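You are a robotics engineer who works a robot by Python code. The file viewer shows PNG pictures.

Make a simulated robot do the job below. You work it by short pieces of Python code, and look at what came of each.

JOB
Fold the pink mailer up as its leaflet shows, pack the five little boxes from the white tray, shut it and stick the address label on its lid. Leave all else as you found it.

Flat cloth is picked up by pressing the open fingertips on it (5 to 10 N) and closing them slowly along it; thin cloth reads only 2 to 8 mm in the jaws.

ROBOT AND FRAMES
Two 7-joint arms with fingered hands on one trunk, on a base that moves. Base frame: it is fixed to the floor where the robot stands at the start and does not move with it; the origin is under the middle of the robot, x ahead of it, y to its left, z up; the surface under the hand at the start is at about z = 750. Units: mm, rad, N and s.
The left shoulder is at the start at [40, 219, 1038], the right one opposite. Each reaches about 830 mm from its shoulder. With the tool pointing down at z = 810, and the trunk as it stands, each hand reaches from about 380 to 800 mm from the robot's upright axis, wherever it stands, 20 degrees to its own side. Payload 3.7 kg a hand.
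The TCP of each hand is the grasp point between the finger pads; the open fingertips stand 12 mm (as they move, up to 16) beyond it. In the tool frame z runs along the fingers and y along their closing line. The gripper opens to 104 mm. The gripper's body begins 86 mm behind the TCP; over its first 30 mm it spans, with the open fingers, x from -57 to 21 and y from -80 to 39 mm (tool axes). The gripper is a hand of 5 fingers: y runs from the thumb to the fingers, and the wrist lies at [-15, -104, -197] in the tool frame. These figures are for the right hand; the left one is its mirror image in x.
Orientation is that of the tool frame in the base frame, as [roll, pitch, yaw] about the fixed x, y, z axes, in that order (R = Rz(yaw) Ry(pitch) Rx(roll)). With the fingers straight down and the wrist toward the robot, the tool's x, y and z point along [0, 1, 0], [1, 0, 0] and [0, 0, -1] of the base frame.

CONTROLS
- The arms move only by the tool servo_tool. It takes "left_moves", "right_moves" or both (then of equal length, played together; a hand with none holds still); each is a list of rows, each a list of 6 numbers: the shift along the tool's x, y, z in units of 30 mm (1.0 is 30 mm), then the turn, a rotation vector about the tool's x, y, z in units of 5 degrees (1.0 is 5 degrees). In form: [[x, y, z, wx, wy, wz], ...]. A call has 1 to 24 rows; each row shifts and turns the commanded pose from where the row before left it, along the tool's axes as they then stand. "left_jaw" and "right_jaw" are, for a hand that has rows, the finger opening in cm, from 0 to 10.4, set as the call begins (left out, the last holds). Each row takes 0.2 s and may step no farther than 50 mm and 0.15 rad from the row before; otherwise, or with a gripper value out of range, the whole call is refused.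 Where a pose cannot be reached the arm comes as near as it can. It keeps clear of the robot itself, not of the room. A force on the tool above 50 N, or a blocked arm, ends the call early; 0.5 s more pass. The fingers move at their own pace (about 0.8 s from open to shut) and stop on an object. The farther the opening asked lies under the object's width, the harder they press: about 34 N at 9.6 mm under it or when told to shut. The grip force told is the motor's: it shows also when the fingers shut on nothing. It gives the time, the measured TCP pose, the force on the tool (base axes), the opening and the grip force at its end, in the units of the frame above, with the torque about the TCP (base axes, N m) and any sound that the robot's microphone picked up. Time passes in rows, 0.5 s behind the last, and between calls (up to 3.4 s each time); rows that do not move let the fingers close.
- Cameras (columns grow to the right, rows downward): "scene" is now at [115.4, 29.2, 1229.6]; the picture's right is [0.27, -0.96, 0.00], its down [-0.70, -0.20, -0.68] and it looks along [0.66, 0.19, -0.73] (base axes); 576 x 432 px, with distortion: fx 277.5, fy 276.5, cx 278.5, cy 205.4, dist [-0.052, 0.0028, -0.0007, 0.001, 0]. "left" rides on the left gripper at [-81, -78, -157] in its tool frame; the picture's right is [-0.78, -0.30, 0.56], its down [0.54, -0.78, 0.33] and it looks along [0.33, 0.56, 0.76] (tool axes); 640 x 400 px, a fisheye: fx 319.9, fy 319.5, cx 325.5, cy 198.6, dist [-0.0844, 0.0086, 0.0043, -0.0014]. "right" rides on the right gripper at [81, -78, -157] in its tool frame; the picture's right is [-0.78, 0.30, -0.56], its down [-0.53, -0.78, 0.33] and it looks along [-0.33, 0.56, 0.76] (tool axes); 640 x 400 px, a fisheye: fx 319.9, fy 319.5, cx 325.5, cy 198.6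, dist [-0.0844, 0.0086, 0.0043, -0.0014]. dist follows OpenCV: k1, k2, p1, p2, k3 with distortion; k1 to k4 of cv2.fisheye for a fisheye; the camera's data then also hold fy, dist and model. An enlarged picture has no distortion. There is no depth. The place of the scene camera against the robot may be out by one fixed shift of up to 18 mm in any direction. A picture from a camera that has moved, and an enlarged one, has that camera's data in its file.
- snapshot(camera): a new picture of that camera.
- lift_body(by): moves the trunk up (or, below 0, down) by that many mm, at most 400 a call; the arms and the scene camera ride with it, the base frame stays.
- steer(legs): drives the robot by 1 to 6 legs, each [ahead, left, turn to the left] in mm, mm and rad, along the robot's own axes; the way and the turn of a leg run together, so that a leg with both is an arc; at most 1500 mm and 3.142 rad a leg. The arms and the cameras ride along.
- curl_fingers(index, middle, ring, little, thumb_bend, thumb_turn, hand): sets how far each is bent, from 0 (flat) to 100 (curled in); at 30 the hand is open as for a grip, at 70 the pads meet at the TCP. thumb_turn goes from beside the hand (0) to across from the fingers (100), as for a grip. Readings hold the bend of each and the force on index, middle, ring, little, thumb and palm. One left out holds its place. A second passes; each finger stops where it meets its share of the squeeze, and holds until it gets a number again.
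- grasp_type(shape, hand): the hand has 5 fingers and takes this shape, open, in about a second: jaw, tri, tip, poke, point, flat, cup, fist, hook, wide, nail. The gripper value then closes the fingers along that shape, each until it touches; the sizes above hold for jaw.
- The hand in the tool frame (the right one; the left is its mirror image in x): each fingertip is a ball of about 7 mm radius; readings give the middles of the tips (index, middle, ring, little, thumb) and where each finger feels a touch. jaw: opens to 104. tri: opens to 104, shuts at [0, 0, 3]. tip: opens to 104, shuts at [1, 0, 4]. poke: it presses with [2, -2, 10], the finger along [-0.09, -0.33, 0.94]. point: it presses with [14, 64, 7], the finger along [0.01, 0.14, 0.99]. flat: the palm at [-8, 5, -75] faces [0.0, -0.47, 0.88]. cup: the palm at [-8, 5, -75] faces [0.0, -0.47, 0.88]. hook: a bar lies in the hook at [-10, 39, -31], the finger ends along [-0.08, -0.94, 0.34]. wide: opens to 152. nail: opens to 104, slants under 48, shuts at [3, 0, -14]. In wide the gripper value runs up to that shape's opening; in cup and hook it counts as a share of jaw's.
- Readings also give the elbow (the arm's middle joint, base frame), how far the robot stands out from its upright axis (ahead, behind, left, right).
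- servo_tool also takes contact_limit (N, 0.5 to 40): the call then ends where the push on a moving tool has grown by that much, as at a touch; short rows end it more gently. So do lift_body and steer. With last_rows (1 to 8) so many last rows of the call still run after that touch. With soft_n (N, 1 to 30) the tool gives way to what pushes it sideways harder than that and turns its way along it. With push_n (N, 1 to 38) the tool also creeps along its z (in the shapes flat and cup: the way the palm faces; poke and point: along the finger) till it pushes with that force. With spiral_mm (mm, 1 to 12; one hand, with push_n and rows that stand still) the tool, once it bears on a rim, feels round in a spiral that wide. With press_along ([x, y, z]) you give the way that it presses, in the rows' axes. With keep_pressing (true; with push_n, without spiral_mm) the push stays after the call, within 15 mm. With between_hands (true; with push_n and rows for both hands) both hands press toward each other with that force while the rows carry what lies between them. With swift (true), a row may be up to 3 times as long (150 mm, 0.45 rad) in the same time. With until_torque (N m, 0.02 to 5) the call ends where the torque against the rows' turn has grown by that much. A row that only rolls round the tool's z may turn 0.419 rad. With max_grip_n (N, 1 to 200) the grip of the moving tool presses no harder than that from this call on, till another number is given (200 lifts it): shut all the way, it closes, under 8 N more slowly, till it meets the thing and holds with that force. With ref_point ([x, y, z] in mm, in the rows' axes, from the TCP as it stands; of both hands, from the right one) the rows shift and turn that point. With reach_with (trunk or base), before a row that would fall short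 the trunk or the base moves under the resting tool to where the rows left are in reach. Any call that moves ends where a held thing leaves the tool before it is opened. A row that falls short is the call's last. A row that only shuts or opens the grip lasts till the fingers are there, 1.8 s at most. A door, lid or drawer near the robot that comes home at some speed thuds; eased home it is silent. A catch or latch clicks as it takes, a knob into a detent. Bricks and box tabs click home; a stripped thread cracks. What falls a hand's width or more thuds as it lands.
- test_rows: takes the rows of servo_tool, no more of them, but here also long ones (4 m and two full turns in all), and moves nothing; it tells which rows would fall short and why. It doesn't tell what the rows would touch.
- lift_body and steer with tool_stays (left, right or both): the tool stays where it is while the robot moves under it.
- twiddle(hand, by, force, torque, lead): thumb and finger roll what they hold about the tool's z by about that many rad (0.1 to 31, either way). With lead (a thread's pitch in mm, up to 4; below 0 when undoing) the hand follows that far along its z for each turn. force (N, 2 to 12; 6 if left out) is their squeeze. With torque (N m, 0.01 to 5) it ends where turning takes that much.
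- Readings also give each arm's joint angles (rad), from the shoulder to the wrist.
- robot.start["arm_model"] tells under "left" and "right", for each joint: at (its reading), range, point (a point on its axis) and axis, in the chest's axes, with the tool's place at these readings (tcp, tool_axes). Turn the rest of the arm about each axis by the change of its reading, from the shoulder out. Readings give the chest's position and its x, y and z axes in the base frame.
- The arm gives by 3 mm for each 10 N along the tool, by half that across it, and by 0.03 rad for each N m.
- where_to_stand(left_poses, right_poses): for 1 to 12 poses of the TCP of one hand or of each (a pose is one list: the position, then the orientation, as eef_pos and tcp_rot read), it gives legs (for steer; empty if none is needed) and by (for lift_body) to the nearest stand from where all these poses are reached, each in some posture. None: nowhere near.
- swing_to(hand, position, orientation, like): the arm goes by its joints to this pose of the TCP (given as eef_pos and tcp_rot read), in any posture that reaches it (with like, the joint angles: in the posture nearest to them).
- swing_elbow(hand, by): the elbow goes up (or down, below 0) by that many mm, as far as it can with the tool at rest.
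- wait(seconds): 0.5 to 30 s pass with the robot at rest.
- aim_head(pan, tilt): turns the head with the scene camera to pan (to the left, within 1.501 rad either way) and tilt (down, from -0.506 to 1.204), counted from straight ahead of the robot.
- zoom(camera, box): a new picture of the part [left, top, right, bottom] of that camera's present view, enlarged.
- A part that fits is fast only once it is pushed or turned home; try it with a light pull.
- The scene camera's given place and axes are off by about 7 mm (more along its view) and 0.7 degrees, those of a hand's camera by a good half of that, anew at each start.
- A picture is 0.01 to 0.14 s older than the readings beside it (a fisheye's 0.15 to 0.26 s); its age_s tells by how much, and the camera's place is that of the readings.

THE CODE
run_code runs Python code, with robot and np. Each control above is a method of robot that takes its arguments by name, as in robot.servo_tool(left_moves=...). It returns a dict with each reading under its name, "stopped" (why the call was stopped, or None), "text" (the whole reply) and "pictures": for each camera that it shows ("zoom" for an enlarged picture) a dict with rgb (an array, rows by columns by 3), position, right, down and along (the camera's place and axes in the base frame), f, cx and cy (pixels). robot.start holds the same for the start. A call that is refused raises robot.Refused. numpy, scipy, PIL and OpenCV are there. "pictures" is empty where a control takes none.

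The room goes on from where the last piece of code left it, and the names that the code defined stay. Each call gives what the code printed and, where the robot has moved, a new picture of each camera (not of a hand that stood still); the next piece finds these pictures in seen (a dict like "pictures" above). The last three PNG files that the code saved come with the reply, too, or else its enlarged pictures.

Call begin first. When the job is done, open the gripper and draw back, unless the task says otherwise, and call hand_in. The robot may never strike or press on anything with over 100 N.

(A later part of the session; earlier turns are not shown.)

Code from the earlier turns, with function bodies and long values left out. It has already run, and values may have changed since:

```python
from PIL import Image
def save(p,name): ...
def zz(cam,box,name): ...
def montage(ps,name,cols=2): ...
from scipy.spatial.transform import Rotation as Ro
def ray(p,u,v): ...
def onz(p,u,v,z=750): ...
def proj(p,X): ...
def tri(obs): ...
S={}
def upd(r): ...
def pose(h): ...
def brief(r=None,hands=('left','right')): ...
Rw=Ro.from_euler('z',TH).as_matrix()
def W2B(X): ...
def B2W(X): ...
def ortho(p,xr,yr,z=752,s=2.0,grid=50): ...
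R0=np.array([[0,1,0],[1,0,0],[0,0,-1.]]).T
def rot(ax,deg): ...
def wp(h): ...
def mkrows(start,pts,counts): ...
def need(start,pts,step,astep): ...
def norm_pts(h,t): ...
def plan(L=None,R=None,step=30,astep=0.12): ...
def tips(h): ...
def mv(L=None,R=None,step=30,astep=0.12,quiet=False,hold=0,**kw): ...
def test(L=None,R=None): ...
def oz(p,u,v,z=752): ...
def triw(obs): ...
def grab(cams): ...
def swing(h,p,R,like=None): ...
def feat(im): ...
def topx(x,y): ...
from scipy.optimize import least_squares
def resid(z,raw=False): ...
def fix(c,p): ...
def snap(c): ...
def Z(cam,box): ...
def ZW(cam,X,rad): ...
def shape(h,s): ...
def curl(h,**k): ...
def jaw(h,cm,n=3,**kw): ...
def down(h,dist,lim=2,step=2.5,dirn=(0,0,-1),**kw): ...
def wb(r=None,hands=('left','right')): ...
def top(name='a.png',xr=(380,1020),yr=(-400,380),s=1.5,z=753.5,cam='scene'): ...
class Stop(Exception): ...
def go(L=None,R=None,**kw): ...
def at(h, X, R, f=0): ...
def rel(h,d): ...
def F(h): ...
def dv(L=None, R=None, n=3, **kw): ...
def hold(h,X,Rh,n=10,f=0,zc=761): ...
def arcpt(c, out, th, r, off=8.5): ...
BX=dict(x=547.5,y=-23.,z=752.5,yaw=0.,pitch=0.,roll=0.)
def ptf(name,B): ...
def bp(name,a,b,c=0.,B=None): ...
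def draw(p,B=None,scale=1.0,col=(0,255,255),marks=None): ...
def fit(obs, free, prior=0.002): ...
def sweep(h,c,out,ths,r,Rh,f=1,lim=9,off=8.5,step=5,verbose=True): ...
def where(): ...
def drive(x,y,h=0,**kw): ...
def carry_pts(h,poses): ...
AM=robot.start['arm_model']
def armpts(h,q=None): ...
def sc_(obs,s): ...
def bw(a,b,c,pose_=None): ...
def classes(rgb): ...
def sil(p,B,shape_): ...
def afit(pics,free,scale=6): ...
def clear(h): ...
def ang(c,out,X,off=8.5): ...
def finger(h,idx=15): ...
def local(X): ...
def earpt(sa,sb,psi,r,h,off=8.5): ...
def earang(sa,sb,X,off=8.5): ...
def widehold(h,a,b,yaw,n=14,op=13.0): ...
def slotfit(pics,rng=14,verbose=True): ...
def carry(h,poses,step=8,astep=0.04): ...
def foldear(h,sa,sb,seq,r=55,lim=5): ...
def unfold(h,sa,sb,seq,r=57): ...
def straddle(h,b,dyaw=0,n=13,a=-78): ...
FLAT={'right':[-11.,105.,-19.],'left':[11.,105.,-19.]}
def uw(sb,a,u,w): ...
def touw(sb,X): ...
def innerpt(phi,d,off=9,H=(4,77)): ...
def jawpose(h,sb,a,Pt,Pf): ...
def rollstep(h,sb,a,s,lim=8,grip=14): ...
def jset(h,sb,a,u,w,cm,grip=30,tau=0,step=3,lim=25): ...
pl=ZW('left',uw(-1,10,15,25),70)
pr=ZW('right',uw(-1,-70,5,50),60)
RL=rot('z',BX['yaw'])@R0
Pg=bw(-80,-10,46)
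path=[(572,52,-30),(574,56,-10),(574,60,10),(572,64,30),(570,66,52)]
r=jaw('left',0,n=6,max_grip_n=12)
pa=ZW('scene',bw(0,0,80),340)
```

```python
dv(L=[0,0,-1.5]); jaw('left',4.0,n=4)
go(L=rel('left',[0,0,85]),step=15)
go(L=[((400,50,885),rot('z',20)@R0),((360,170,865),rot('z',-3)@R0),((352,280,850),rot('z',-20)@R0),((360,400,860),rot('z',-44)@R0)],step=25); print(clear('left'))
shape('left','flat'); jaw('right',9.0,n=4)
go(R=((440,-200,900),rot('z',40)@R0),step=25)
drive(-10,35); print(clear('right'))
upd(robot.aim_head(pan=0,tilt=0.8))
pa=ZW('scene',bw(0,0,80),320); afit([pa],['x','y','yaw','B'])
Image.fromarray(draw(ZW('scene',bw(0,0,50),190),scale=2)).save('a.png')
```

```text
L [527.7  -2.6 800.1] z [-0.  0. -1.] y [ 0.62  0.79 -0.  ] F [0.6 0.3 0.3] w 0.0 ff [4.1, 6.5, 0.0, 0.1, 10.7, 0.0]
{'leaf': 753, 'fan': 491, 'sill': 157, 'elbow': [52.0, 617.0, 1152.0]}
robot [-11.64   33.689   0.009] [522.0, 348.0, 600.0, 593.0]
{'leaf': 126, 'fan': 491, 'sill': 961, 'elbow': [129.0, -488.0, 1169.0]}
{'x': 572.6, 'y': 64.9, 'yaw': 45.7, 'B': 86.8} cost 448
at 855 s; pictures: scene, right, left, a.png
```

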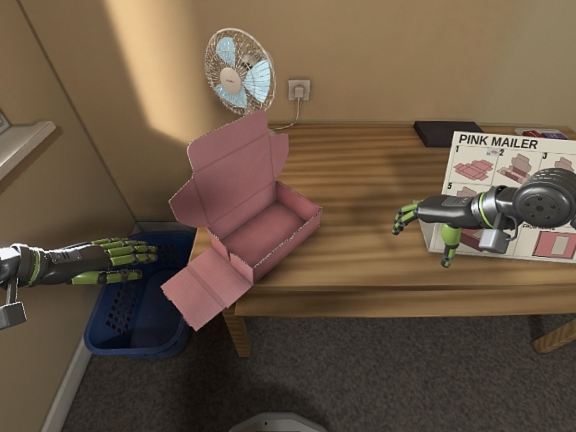

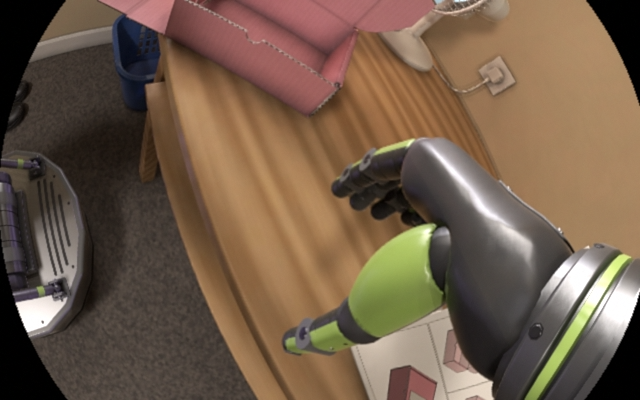

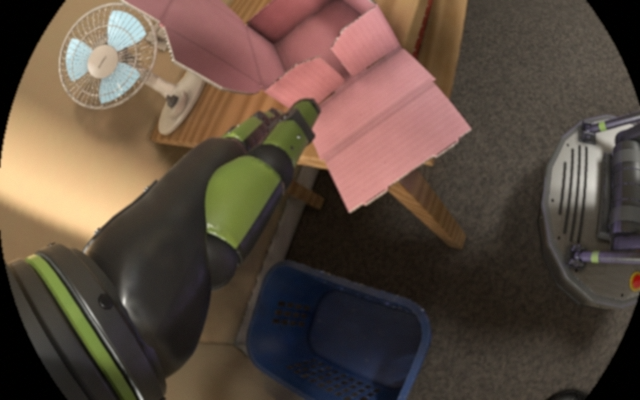

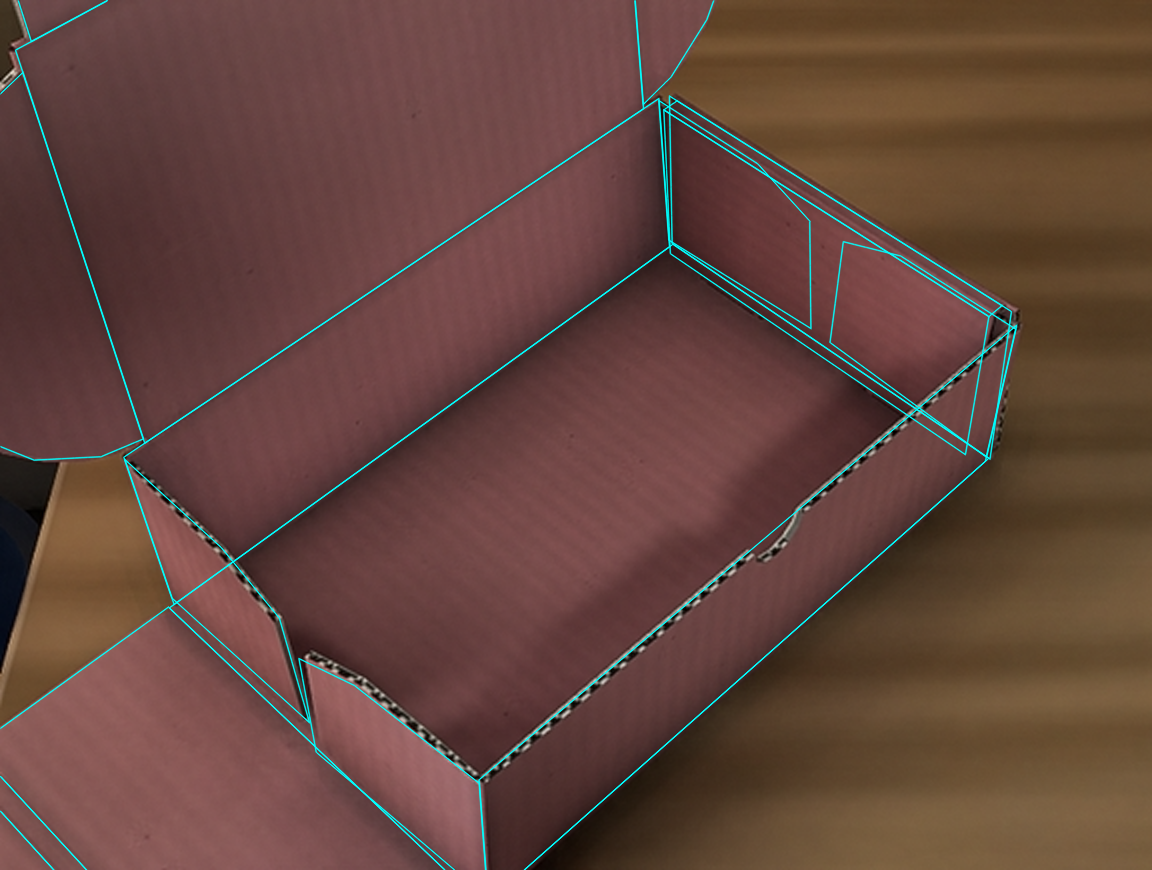

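```python
BX.update(FL=89)
Y0=BX['yaw']-90
straddle('right',-12,-5)
RL=rot('z',Y0)@rot('y',-10)@R0
pp=[at('left',bw(-10,325,50),RL,FLAT['left']),at('left',bw(-10,315,-32),RL,FLAT['left']),at('left',bw(-10,254,-32),RL,FLAT['left'])]
r=test(L=pp)
if 'every row' not in r['text']: raise Stop
go(L=pp[:2],step=15); mv(L=pp[2],step=8,contact_limit=4)
cS=bw(-10,122,0); oS=rot('z',BX['yaw'])@[0,1,0]
if not sweep('left',cS,oS,[0,15,30,45,60],128,RL,f=FLAT['left'],lim=5,step=7): raise Stop
RL=rot('z',Y0)@R0
if not sweep('left',cS,oS,[72,84,94],126,RL,f=FLAT['left'],lim=5,step=7): raise Stop
BX.update(oL=86,sL=10,iL=10)
pa=ZW('scene',bw(20,120,90),150)
montage([draw(pa,scale=1.4),draw(snap('right'),scale=1.25)],'a.png')
```

```text
STOP: stopped in row 9 (right hand): the force on the tool changed by as much as was asked; the commanded pose now l
R [525.9  -1.4 764.6] z [-0.  0. -1.] y [0.76 0.65 0.  ] F [-0.1 -0.3  1.5] w 89.9 ff [0.0, 1.2, 0.1, 0.0, 0.0, 0.0]
R [527.5  -0.9 764.3] z [ 0.02  0.01 -1.  ] y [0.76 0.65 0.03] F [-1.3 -2.3 12.8] w 88.8 ff [0.0, 13.3, 0.0, 0.0, 0.1, 0.0]
[[ -28.263  -27.873    9.556]
 [-131.208   -9.148    7.842]]
every row is in reach
left fingertips at the last pose, as now bent (base frame): [[231.0, 957.0, 725.0], [253.0, 968.0, 722.0], [260.0, 992.0, 724.0], [254.0, 1024.0, 732.0], [180.0, 960.0, 739.0]]
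L [304.2 298.9 683.4] z [ 0.12 -0.12 -0.98] y [ 0.7  -0.69  0.17] F [-0.1 -0.1 -0.3] w 0.0 ff [0.0, 0.0, 0.0, 0.0, 0.0, 0.1]
0 [307.3 293.3 700.1] F [-0.7  0.9 -0.7] [0.0, 0.6, 0.0, 0.0, 0.0, 0.1] other [ 2.9  3.  13.1]
  > left hand out of reach, approached as far as the arm can: row 4 (row 4: joint 3, 5 at its end (1 is at the shoulder); short by 6.0 mm and 0.0 rad)
L [307.3 293.3 700.1] z [ 0.12 -0.12 -0.98] y [ 0.7  -0.69  0.17] F [-0.7  0.9 -0.7] w 0.0 ff [0.0, 0.6, 0.0, 0.0, 0.0, 0.1]
15 [308.  293.1 702.1] F [ 1.1  0.9 -0.3] [0.0, 0.2, 0.0, 0.0, 0.0, 0.0] other [ 2.5  1.7 13.7]
  > left hand out of reach, approached as far as the arm can: row 1 (row 1: joint 3, 5 at its end (1 is at the shoulder); short by 5.0 mm and 0.0 rad)
L [308.  293.1 702.1] z [ 0.13 -0.13 -0.98] y [ 0.7  -0.69  0.19] F [ 1.1  0.9 -0.3] w 0.0 ff [0.0, 0.2, 0.0, 0.0, 0.0, 0.0]
30 [306.7 292.5 703.2] F [ 0.4  0.6 -0.2] [0.1, 0.0, 0.0, 0.0, 0.1, 0.0] other [ 3.8  2.5 13.9]
  > left hand out of reach, approached as far as the arm can: row 1 (row 1: joint 3, 5 at its end (1 is at the shoulder); short by 5.0 mm and 0.0 rad)
L [306.7 292.5 703.2] z [ 0.13 -0.13 -0.98] y [ 0.7  -0.69  0.19] F [ 0.4  0.6 -0.2] w 0.0 ff [0.1, 0.0, 0.0, 0.0, 0.1, 0.0]
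45 [309.1 291.2 704.4] F [ 0.2  0.8 -0.2] [0.2, 0.0, 0.3, 0.0, 0.0, 0.0] other [ 3.3  1.9 12.9]
  > left hand out of reach, approached as far as the arm can: row 1 (row 1: joint 3, 5 at its end (1 is at the shoulder); short by 5.0 mm and 0.0 rad)
L [309.1 291.2 704.4] z [ 0.13 -0.13 -0.98] y [ 0.7  -0.69  0.19] F [ 0.2  0.8 -0.2] w 0.0 ff [0.2, 0.0, 0.3, 0.0, 0.0, 0.0]
60 [309.3 291.  707.1] F [-0.3  0.9  0.3] [0.2, 0.1, 0.4, 0.1, 0.1, 0.1] other [ 2.5  2.4 13.2]
  > left hand out of reach, approached as far as the arm can: row 1 (row 1: joint 3, 5 at its end (1 is at the shoulder); short by 5.0 mm and 0.0 rad)
L [309.3 291.  707.1] z [ 0.14 -0.13 -0.98] y [ 0.71 -0.68  0.2 ] F [-0.3  0.9  0.3] w 0.0 ff [0.2, 0.1, 0.4, 0.1, 0.1, 0.1]
72 [311.5 287.9 708.2] F [ 0.1 -0.  -0.7] [0.1, 0.0, 0.3, 0.0, 0.0, 0.1] other [ 3.2  2.7 12.6]
  > left hand out of reach, approached as far as the arm can: row 1 (row 1: joint 3, 5 at its end (1 is at the shoulder); short by 5.0 mm and 0.017 rad)
L [311.5 287.9 708.2] z [ 0.14 -0.13 -0.98] y [ 0.71 -0.68  0.19] F [ 0.1 -0.  -0.7] w 0.0 ff [0.1, 0.0, 0.3, 0.0, 0.0, 0.1]
84 [314.8 286.  710.3] F [-1.3 -0.6 -0.5] [0.0, 0.0, 0.4, 0.0, 0.1, 0.1] other [ 3.3  2.5 14.2]
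  > left hand out of reach, approached as far as the arm can: row 1 (row 1: joint 3, 5 at its end (1 is at the shoulder); short by 6.0 mm and 0.017 rad)
L [314.8 286.  710.3] z [ 0.14 -0.13 -0.98] y [ 0.71 -0.68  0.19] F [-1.3 -0.6 -0.5] w 0.0 ff [0.0, 0.0, 0.4, 0.0, 0.1, 0.1]
94 [315.3 284.  711.3] F [ 0.4  0.5 -0.7] [0.0, 0.2, 0.2, 0.0, 0.1, 0.0] other [ 2.6  1.1 13. ]
  > left hand out of reach, approached as far as the arm can: row 1 (row 1: joint 3, 5 at its end (1 is at the shoulder); short by 5.0 mm and 0.017 rad)
L [315.3 284.  711.3] z [ 0.15 -0.14 -0.98] y [ 0.71 -0.68  0.2 ] F [ 0.4  0.5 -0.7] w 0.0 ff [0.0, 0.2, 0.2, 0.0, 0.1, 0.0]
at 882 s; pictures: scene, right, left, a.png
```

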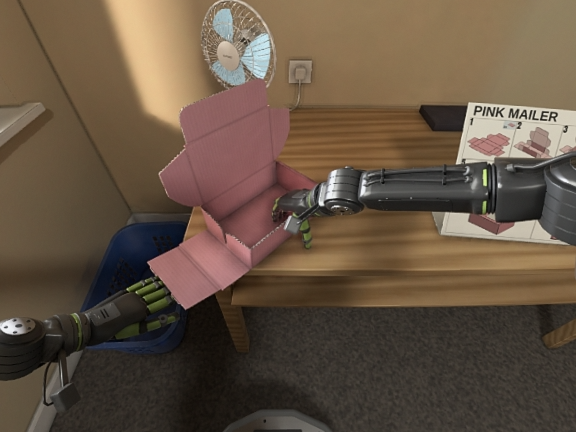

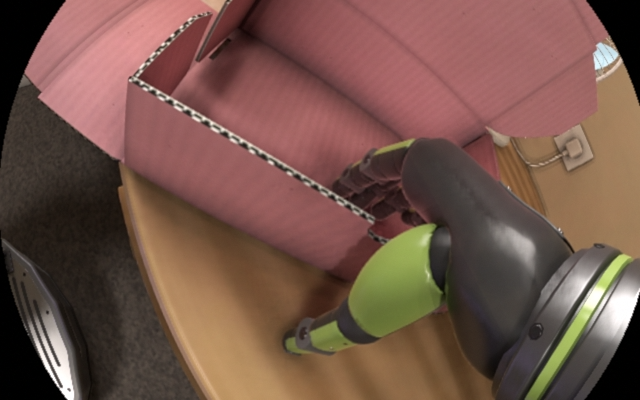

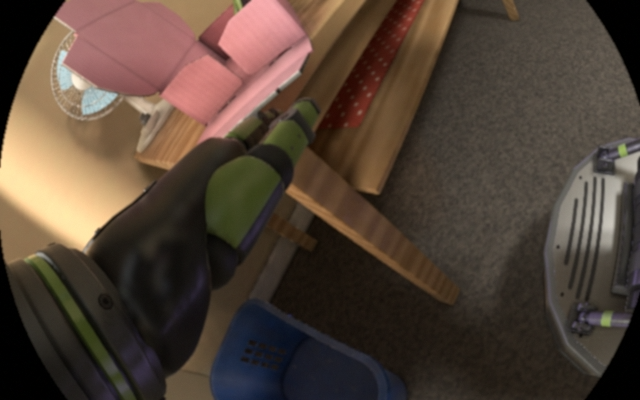

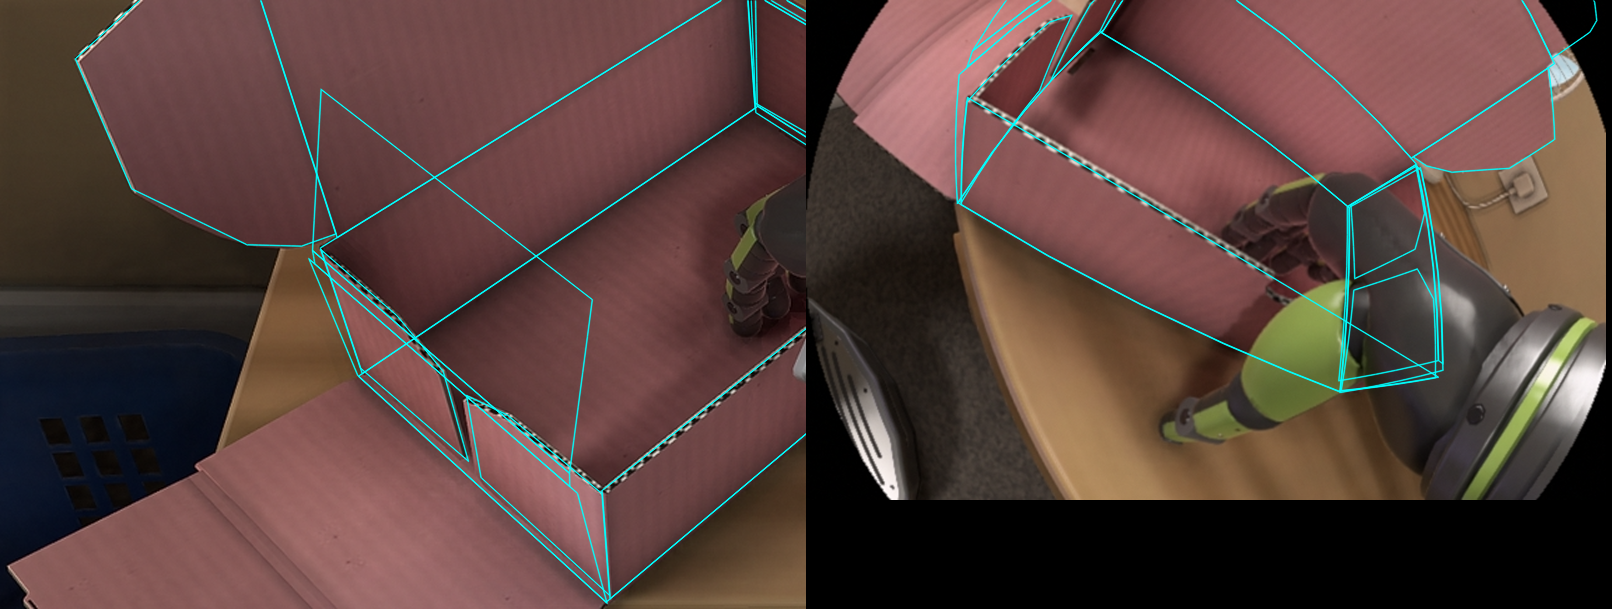

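```python
print(S['left_joint angles'],S['right_joint angles'],S['chest position'],clear('left'))
go(L=rel('left',[0,0,-25]),step=10)
go(L=rel('left',[-45,45,0]),step=10); print(S['left_joint angles'],clear('left'))
# numeric IK to find a posture well inside the joint ranges
def fk(h,q):
    m=AM[h]; Rr=np.eye(3); t=np.zeros(3); pts=[]
    for i in range(7):
        p=np.array(m['point'][i]); a=np.array(m['axis'][i]); pts.append(Rr@p+t)
        Rj=Ro.from_rotvec(a/np.linalg.norm(a)*(q[i]-m['at'][i])).as_matrix(); t=Rr@(p-Rj@p)+t; Rr=Rr@Rj
    C=np.array(S['chest axes']).T
    return B2W(C@(Rr@np.array(m['tcp'])+t)+S['chest position']),Rw.T@C@Rr@np.array(m['tool_axes']).T,B2W(C@pts[3]+S['chest position'])
def ik(h,p,R,q0,wn=3):
    rg=np.array(AM[h]['range']); q0=np.clip(q0,rg[:,0]+.02,rg[:,1]-.02)
    def f(q):
        a,b,e=fk(h,q); return np.concatenate([a-p,200*Ro.from_matrix(b.T@R).as_rotvec(),wn*(q-q0)])
    s=least_squares(f,q0,bounds=(rg[:,0],rg[:,1])); return np.round(s.x,2),round(float(np.linalg.norm(s.fun[:6])),1),np.round(fk(h,s.x)[2])
for th in(0,45,90):
    print(ik('left',*at('left',arcpt(cS,oS,th,128),rot('z',Y0)@rot('y',-10)@R0,FLAT['left']),[0.6,0.8,-0.7,2.1,0.7,-1.5,0.8]))
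```

```text
[1.681, 1.408, -2.548, 2.201, 2.857, 0.178, -1.737] [1.553, 0.497, -1.972, 1.595, 1.068, -0.574, 0.728] [-112.7, 719.0, 1085.7] {'leaf': 643, 'fan': 543, 'sill': 209, 'elbow': [86.0, 565.0, 1077.0]}
[1.236, 1.593, -2.204, 2.145, 1.703, 0.063, -0.763] {'leaf': 699, 'fan': 604, 'sill': 203, 'elbow': [26.0, 571.0, 1072.0]}
(array([ 0.3 ,  1.49, -1.08,  2.18,  0.76, -0.2 ,  0.26]), 0.3, array([  44.,  568., 1047.]))
(array([ 0.41,  1.55, -0.87,  2.35,  1.12, -0.44,  0.14]), 0.2, array([  42.,  571., 1072.]))
(array([ 0.48,  1.06, -0.55,  2.27,  1.11, -1.02,  0.14]), 0.1, array([112., 527., 950.]))
at 885 s; pictures: scene, left
```

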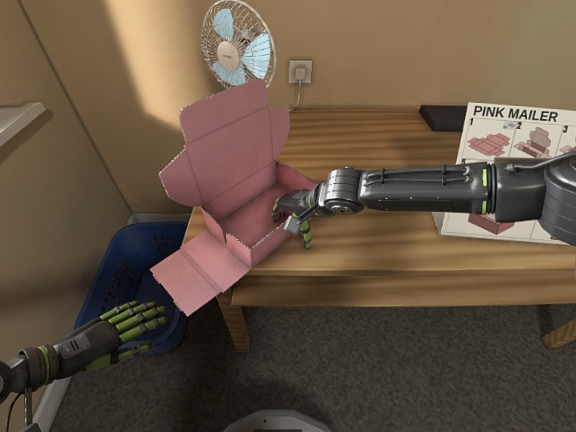

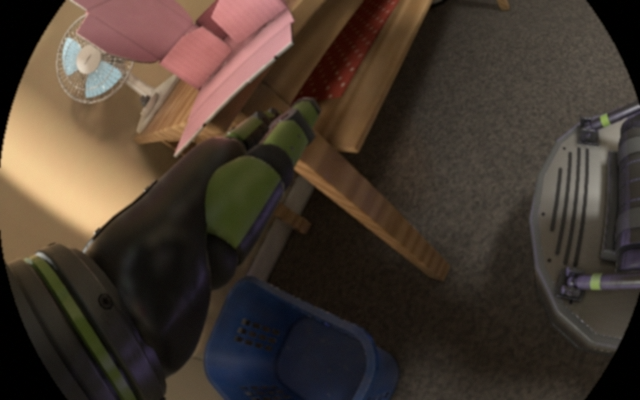

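```python
r=upd(robot.swing_elbow(hand='left',by=-150)); wb(r); print(S['left_joint angles'],clear('left'),S['chest position'])
RL=rot('z',Y0)@rot('y',-6)@R0
pp=[at('left',bw(-10,300,-32),RL,FLAT['left']),at('left',bw(-10,254,-32),RL,FLAT['left'])]+[at('left',arcpt(cS,oS,th,128),RL,FLAT['left']) for th in(0,15,30,45,60,72,84,94)]
r=test(L=pp)
```

```text
> left hand out of reach, approached as far as the arm can: row 1
L [269.  329.9 686.5] z [ 0.15 -0.14 -0.98] y [ 0.71 -0.68  0.2 ] F [ 0.3 -0.5  0.4] w 0.0 ff [0.0, 0.0, 0.0, 0.1, 0.0, 0.0]
R [528.9   1.9 762.8] z [ 0.03  0.02 -1.  ] y [0.76 0.65 0.03] F [ 2.1  1.  13.2] w 90.2 ff [0.0, 13.2, 0.0, 0.0, 0.0, 0.1]
[1.236, 1.595, -2.204, 2.145, 1.691, 0.063, -0.75] {'leaf': 699, 'fan': 604, 'sill': 203, 'elbow': [25.0, 571.0, 1073.0]} [-113.3, 719.0, 1085.7]
every row is in reach
left fingertips at the last pose, as now bent (base frame): [[339.0, 878.0, 886.0], [361.0, 890.0, 881.0], [366.0, 912.0, 885.0], [362.0, 944.0, 895.0], [289.0, 880.0, 903.0]]
at 886 s; pictures: scene
```

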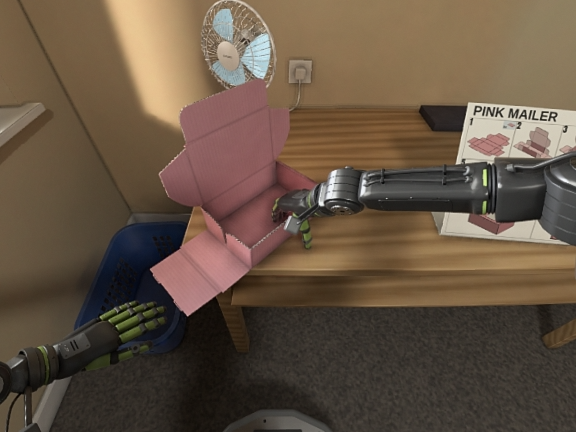

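```python
Rq=rot('z',-25)@R0
print(ik('left',np.array([300,520,760.]),Rq,[0.3,1.0,-0.5,2.1,0.8,-0.9,0.3]))
go(L=((280,480,700),wp('left')[1]),step=20); print(S['left_joint angles'],clear('left'))
q,_,_=ik('left',np.array([300,520,760.]),Rq,[0.3,1.0,-0.5,2.1,0.8,-0.9,0.3])
swing('left',(300,520,760),Rq,like=q); print(clear('left'))
r=test(L=pp)
```

```text
(array([ 0.89,  1.83, -1.51,  1.87,  2.18, -0.42, -0.9 ]), 0.5, array([ -27.,  565., 1127.]))
[1.55, 1.567, -2.574, 1.595, 0.237, 0.538, 0.721] {'leaf': 798, 'fan': 642, 'sill': 193, 'elbow': [33.0, 572.0, 1126.0]}
L [299.5 520.8 760.6] z [ 0. -0. -1.] y [ 0.91 -0.42  0.  ] F [0.7 0.5 1.2] w 0.0 ff [0.0, 0.1, 0.1, 0.1, 0.1, 0.0]
[0.974, 1.716, -1.744, 1.77, 2.353, -0.29, -1.14] [  -0.681  571.065 1161.4  ]
{'leaf': 801, 'fan': 617, 'sill': 202, 'elbow': [-4.0, 572.0, 1163.0]}
left hand would fall short: row 4, 5, 6, 7, 8, 9, 10 (row 4: joint 3, 5 at its end (1 is at the shoulder); short by 5.0 mm and 0.0 rad; another posture of the arm reaches the last pose; with reach_with the robot looks for a place from which the rows are in reach)
left fingertips at the last pose, as now bent (base frame): [[339.0, 878.0, 885.0], [361.0, 890.0, 880.0], [366.0, 913.0, 884.0], [361.0, 944.0, 893.0], [288.0, 880.0, 902.0]]
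at 895 s; pictures: scene, right, left
```

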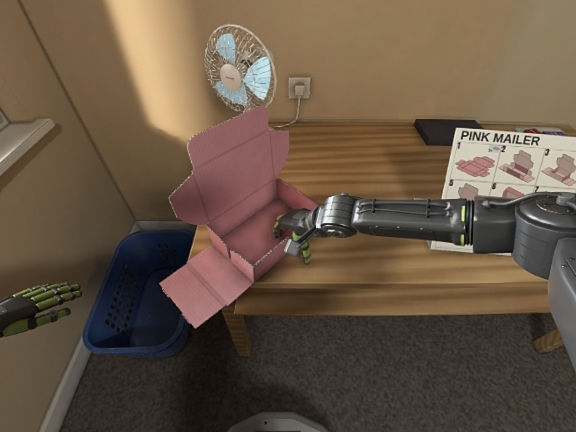

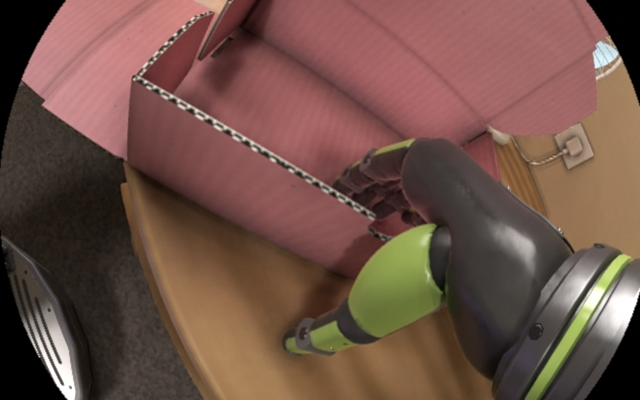

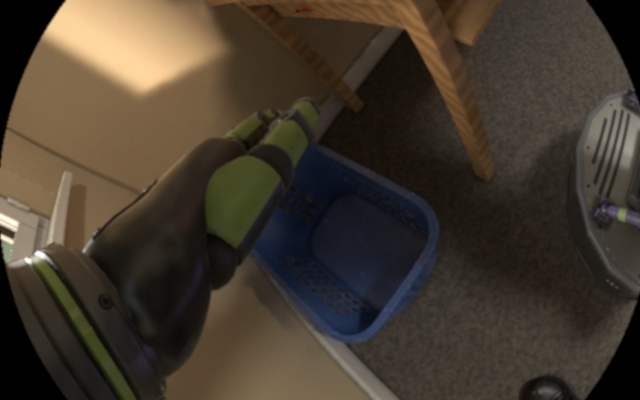

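```python
go(R=rel('right',[0,0,120]),step=20)
go(R=rel('right',[-10,-110,0]),L=((330,400,800),rot('z',-35)@R0),step=20); print(clear('right'),tips('left')[1])
drive(-40,115); print(S['chest position'],clear('left'),clear('right'),S['left_joint angles'])
for th in(0,45,90):
    print(ik('left',*at('left',arcpt(cS,oS,th,128),RL,FLAT['left']),[0.3,0.6,-0.4,2.0,0.5,-0.9,0.3]))
r=test(L=pp)
```

```text
{'leaf': 191, 'fan': 347, 'sill': 905, 'elbow': [263.0, -402.0, 1152.0]} [424.203 348.218 819.568]
robot [-38.567 112.77    0.009] [607.0, 347.0, 602.0, 509.0]
[-151.3, 798.2, 1158.3] {'leaf': 833, 'fan': 586, 'sill': 120, 'elbow': [-0.0, 655.0, 1158.0]} {'leaf': 268, 'fan': 339, 'sill': 822, 'elbow': [233.0, -319.0, 1153.0]} [0.869, 1.621, -1.478, 2.049, 1.473, -0.387, -0.255]
(array([ 0.  ,  0.93, -0.65,  2.05,  0.7 , -0.67, -0.  ]), 0.1, array([ 12., 584., 959.]))
(array([ 0.15,  0.89, -0.54,  2.24,  0.79, -0.99,  0.07]), 0.0, array([ 43., 577., 955.]))
(array([ 0.45,  0.61, -0.63,  2.1 ,  0.76, -1.26,  0.1 ]), 0.0, array([128., 510., 926.]))
every row is in reach
left fingertips at the last pose, as now bent (base frame): [[336.0, 877.0, 886.0], [359.0, 889.0, 881.0], [364.0, 911.0, 886.0], [359.0, 943.0, 895.0], [286.0, 879.0, 904.0]]
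at 900 s; pictures: scene, right, left
```

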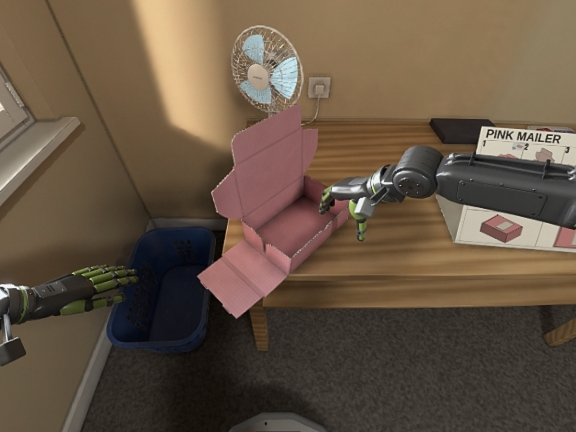

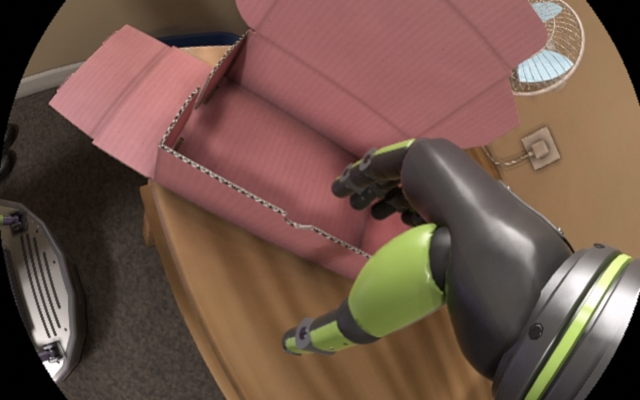

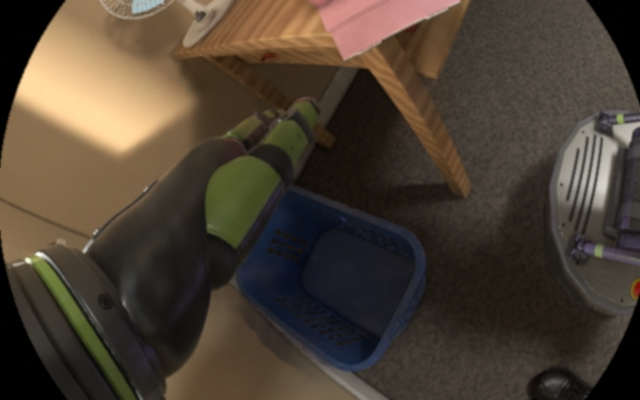

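```python
pa=ZW('scene',bw(0,0,80),320); afit([pa],['x','y','yaw','B']); Y0=BX['yaw']-90
straddle('right',-12,-5)
RL=rot('z',Y0)@rot('y',-6)@R0
go(L=at('left',bw(-10,330,40),RL,FLAT['left']),step=20); print(S['left_joint angles'])
r=upd(robot.swing_elbow(hand='left',by=-140)); wb(r); print(S['left_joint angles'],clear('left'))
def sweep(h,c,out,ths,r,Rh,f=1,lim=9,off=8.5,step=5,verbose=True):
    for th in ths:
        Rq=Rh(th) if callable(Rh) else Rh
        rr=r(th) if callable(r) else r
        q=mv(**{h[0].upper():at(h,arcpt(c,out,th,rr,off),Rq,f)},step=step,contact_limit=lim,quiet=True)
        o='left' if h=='right' else 'right'
        if verbose: print(th,np.round(wp(h)[0],1),'F',np.round(F(h),1),S[h+'_finger forces'],'other',np.round(F(o),1))
        if 'out of reach' in q['text']: wb(q,(h,)); return False
        if q['stopped']: return False
    return True
go(L=at('left',bw(-10,312,-32),RL,FLAT['left']),step=15); mv(L=at('left',bw(-10,254,-32),RL,FLAT['left']),step=8,contact_limit=4); print(S['left_joint angles'])
cS=bw(-10,122,0); oS=rot('z',BX['yaw'])@[0,1,0]
if not sweep('left',cS,oS,[0,15,30,45,60],128,RL,f=FLAT['left'],lim=5,step=7): raise Stop
RL=rot('z',Y0)@R0
if not sweep('left',cS,oS,[72,84,94],126,RL,f=FLAT['left'],lim=5,step=7): raise Stop
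BX.update(oL=86,sL=10,iL=10)
pa=ZW('scene',bw(20,120,90),150)
montage([draw(pa,scale=1.4),draw(snap('right'),scale=1.25)],'a.png')
```

```text
{'x': 568.6, 'y': 65.5, 'yaw': 45.7, 'B': 86.9} cost 18394
STOP: stopped in row 8 (right hand): the force on the tool changed by as much as was asked; the commanded pose now l
R [523.4   1.  765.9] z [ 0.  0. -1.] y [0.76 0.65 0.  ] F [-0.6  0.3  0.6] w 90.0 ff [0.1, 0.7, 0.1, 0.0, 0.0, 0.0]
R [527.2   2.9 762.4] z [ 0.03  0.02 -1.  ] y [0.76 0.65 0.03] F [-4.7 -2.1 14.1] w 89.1 ff [0.0, 13.9, 0.0, 0.0, 0.0, 0.1]
[[ -24.732  -29.144    7.427]
 [-126.411   -9.588    5.731]]
[0.639, 1.454, -1.527, 2.274, 0.276, -0.333, 0.731]
L [247.  352.2 761. ] z [ 0.07 -0.07 -0.99] y [ 0.72 -0.69  0.1 ] F [-0.2 -0.2 -0.2] w 0.0 ff [0.0, 0.0, 0.0, 0.0, 0.0, 0.1]
R [527.8   3.1 762.5] z [ 0.03  0.02 -1.  ] y [0.76 0.65 0.03] F [-0.   1.1 12.2] w 90.2 ff [0.1, 12.1, 0.0, 0.0, 0.1, 0.0]
[-0.559, 0.885, 0.007, 2.272, 0.965, -0.799, -0.36] {'leaf': 726, 'fan': 604, 'sill': 195, 'elbow': [-94.0, 579.0, 980.0]}
L [298.7 300.7 691.7] z [ 0.08 -0.07 -0.99] y [ 0.72 -0.69  0.11] F [ 0.5  0.7 -0.8] w 0.0 ff [0.0, 0.0, 0.0, 0.1, 0.0, 0.0]
[-0.248, 0.627, -0.279, 1.997, 0.785, -0.831, -0.428]
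0 [301.9 295.  710.5] F [-0.7  0.9  0. ] [0.0, 0.7, 0.1, 0.1, 0.0, 0.0] other [ 1.1  1.8 13.7]
15 [302.1 298.  748.2] F [-1.2  1.4 -0.6] [0.0, 0.9, 0.0, 0.0, 0.0, 0.1] other [ 0.7  1.5 13.8]
30 [311.7 286.9 780. ] F [ 0.2  0.7 -0.4] [0.1, 1.0, 0.1, 0.0, 0.0, 0.0] other [ 1.1  1.8 13.2]
45 [323.7 273.7 808.6] F [ 0.1  1.1 -0.2] [0.0, 1.1, 0.0, 0.0, 0.0, 0.0] other [ 1.1  0.8 12.6]
60 [341.6 259.3 829.6] F [-0.4  0.4 -0.7] [0.1, 1.1, 0.0, 0.1, 0.0, 0.0] other [ 0.   1.8 13. ]
72 [359.4 240.8 850.3] F [-0.2  1.1 -0.4] [0.0, 1.1, 0.1, 0.0, 0.1, 0.0] other [ 1.9  1.9 12.9]
84 [377.5 224.3 857.2] F [-1.   0.4  0.8] [0.0, 1.1, 0.0, 0.0, 0.0, 0.0] other [-1.   1.3 12.4]
94 [391.2 208.3 858.6] F [ 0.1  0.2 -0.7] [0.0, 0.9, 0.1, 0.0, 0.0, 0.0] other [ 0.4  1.7 12.5]
at 931 s; pictures: scene, right, left, a.png
```

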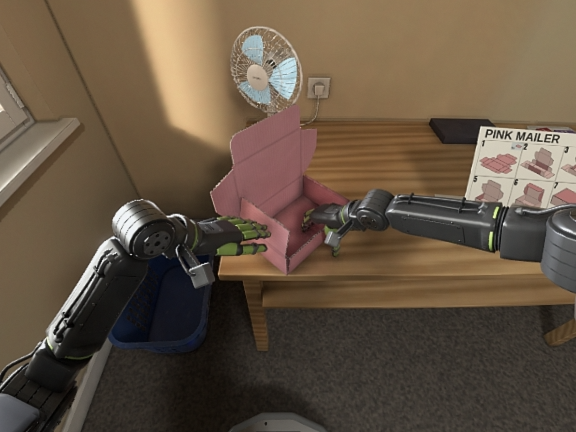

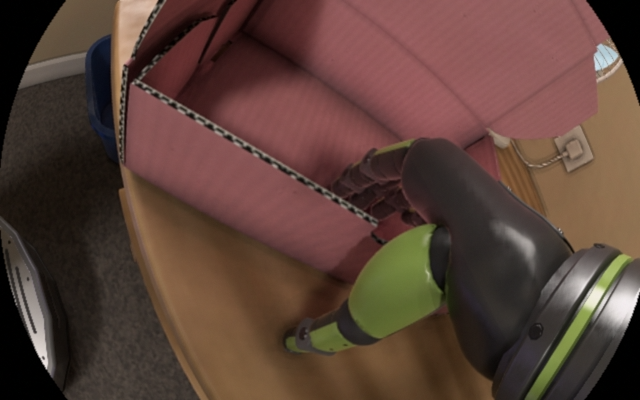

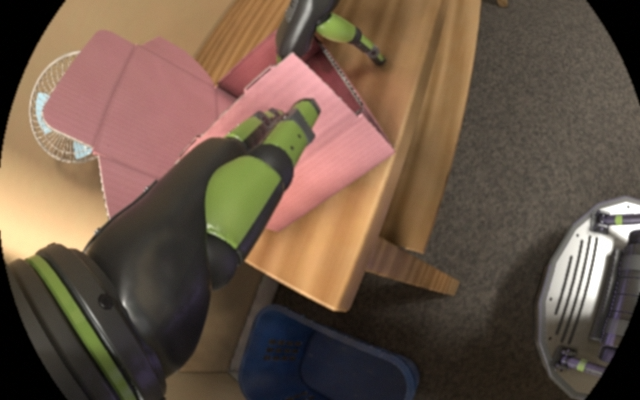

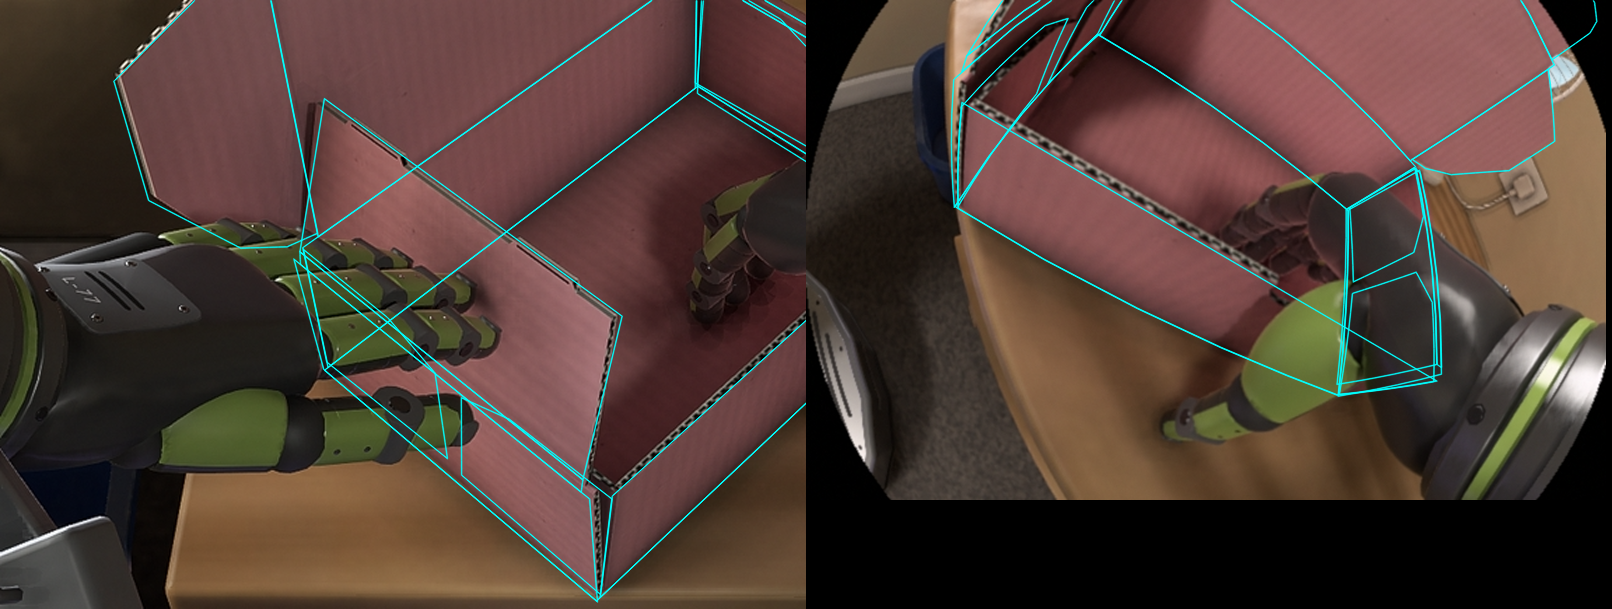

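```python
p=snap('scene'); Image.fromarray(draw(p,scale=2)).save('a.png')
pl=snap('left'); pr=snap('right')
Image.fromarray(draw(pl,scale=1.5)).save('b.png'); Image.fromarray(draw(pr,scale=1.5)).save('c.png')
print(wp('left'), touw(1,tips('left')[1]), S['left_joints'] if 'left_joints' in S else list(S.keys()))
print(F('right'))
```

```text
(array([391.152, 208.29 , 858.6  ]), array([[ 0.693,  0.721, -0.001],
       [ 0.721, -0.693, -0.002],
       [-0.002,  0.001, -1.   ]])) [ -9.6   0.9 126. ] ['stopped', 'time', 'left_eef_pos', 'left_tcp_rot', 'left_contact_force', 'left_wrist_torque', 'left_width', 'left_finger_force', 'left_shape', 'left_bend', 'left_finger forces', 'left_fingertips', 'left_joint angles', 'left_elbow', 'right_eef_pos', 'right_tcp_rot', 'right_contact_force', 'right_wrist_torque', 'right_width', 'right_finger_force', 'right_shape', 'right_bend', 'right_finger forces', 'right_fingertips', 'right_joint angles', 'right_elbow', 'trunk travel left (down, up)', 'robot x, y, heading', 'stands out', 'chest position', 'chest axes', 'head pan, tilt', "left joints allow a turn about the tool's z of", "right joints allow a turn about the tool's z of", 'left_mean force', 'right_mean force', 'right hand out of reach, approached as far as the arm can', 'right_touch', 'stopped in row 15 (right hand)', 'stopped in row 13 (right hand)', 'stopped in row 10 (right hand)', 'stopped in row 3 (right hand)', 'stopped in row 12 (right hand)', 'left_touch', 'stopped in row 14 (right hand)', 'left hand out of reach, approached as far as the arm can', 'stopped in row 9 (left hand)', 'stopped in row 9 (right hand)', 'stopped in row 6 (left hand)', 'stopped in row 5 (right hand)', 'stopped in row 8 (left hand)', 'left_still pressing with', 'right_still pressing with', 'stopped in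 row 8 (right hand)', 'stopped in row 7 (right hand)', 'stopped in row 3 (left hand)', 'stopped in row 4 (right hand)', 'heard']
[ 0.429  1.657 12.5  ]
at 931 s; pictures: a.png, b.png, c.png
```

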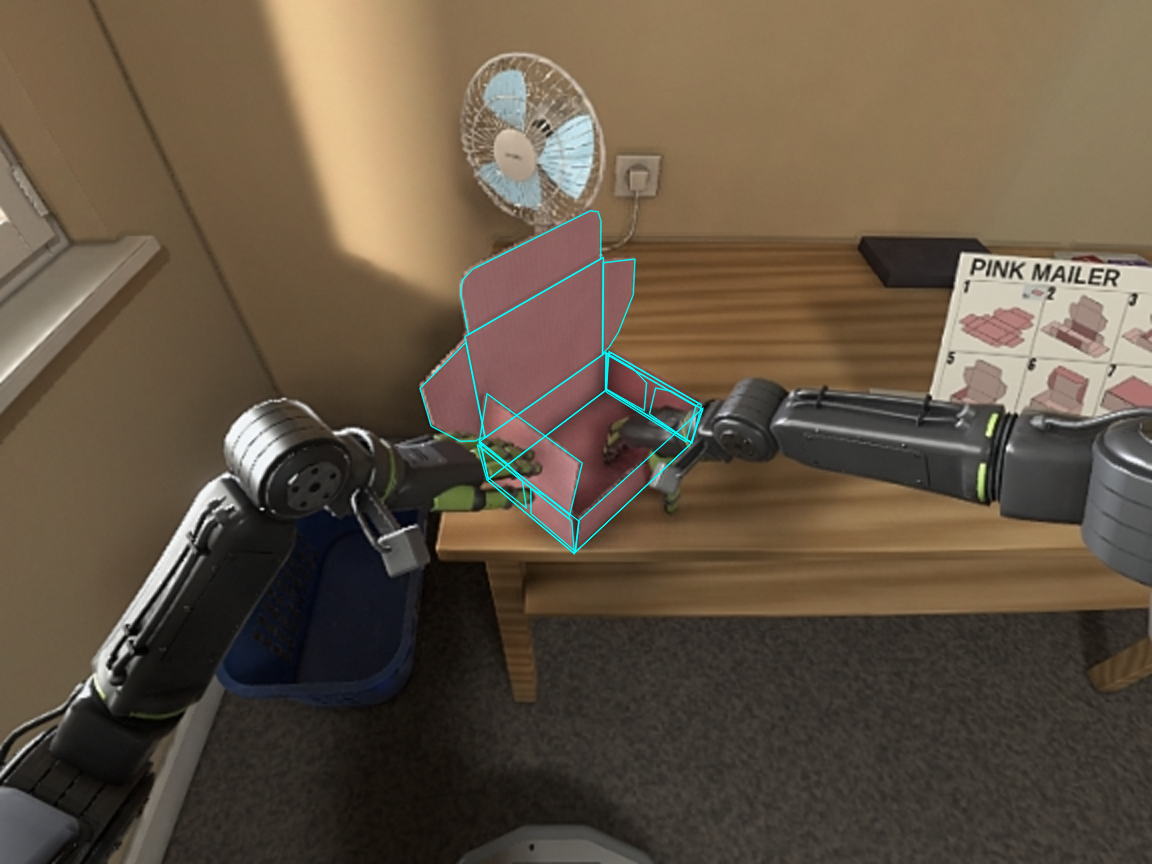

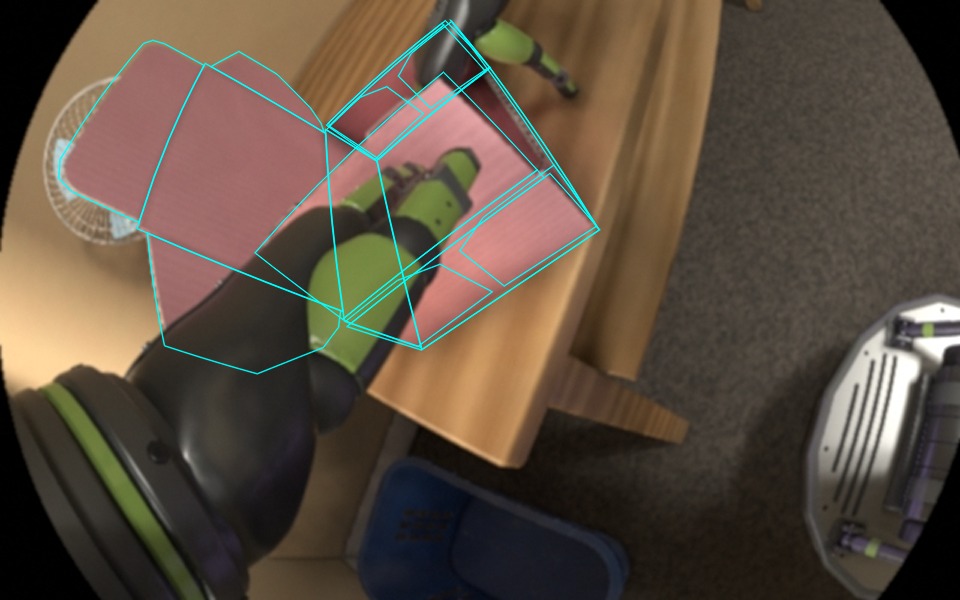

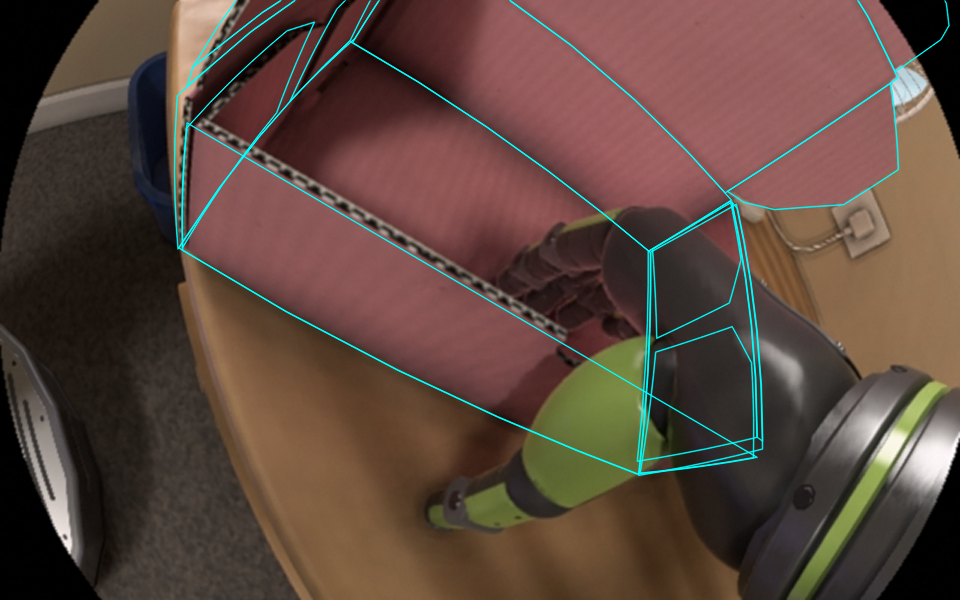

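```python
RL=rot('z',Y0)@R0
for phi in (30,45,60,75,90):
    q=mv(L=at('left',uw(1,-10,*innerpt(phi,50)),RL,FLAT['left']),step=5,contact_limit=6,quiet=True)
    print(phi,touw(1,tips('left')[1]),np.round(F('left'),1),np.round(F('right'),1),q['stopped'],S['left_finger forces'])
    if q['stopped']: break
p=snap('scene'); Image.fromarray(draw(p,scale=2)).save('a.png')
pl=snap('left'); pr=snap('right')
Image.fromarray(draw(pl,scale=1.5)).save('b.png'); Image.fromarray(draw(pr,scale=1.5)).save('c.png')
```

```text
30 [-10.9  19.9 126.9] [-0.7  1.1  0.8] [-0.   0.7 13. ] None [0.0, 1.6, 0.0, 0.1, 0.0, 0.0]
45 [-10.5  35.1 118.7] [-1.5  1.   0.4] [ 0.2  0.3 12.3] None [0.1, 2.1, 0.1, 0.1, 0.0, 0.0]
60 [-10.4  43.6 112. ] [-1.5  1.7  1.9] [-0.3  0.7 13.1] None [0.0, 2.8, 0.1, 0.1, 0.1, 0.1]
75 [-7.7 54.  97.6] [-1.   1.4  2. ] [ 0.2  1.8 13.1] None [0.0, 1.9, 0.0, 0.0, 0.0, 0.0]
90 [-10.5  56.9  88.3] [-0.4  1.7  2.1] [ 0.1  1.2 13.8] None [0.1, 2.4, 0.1, 0.1, 0.0, 0.0]
at 937 s; pictures: scene, left, a.png, b.png, c.png
```

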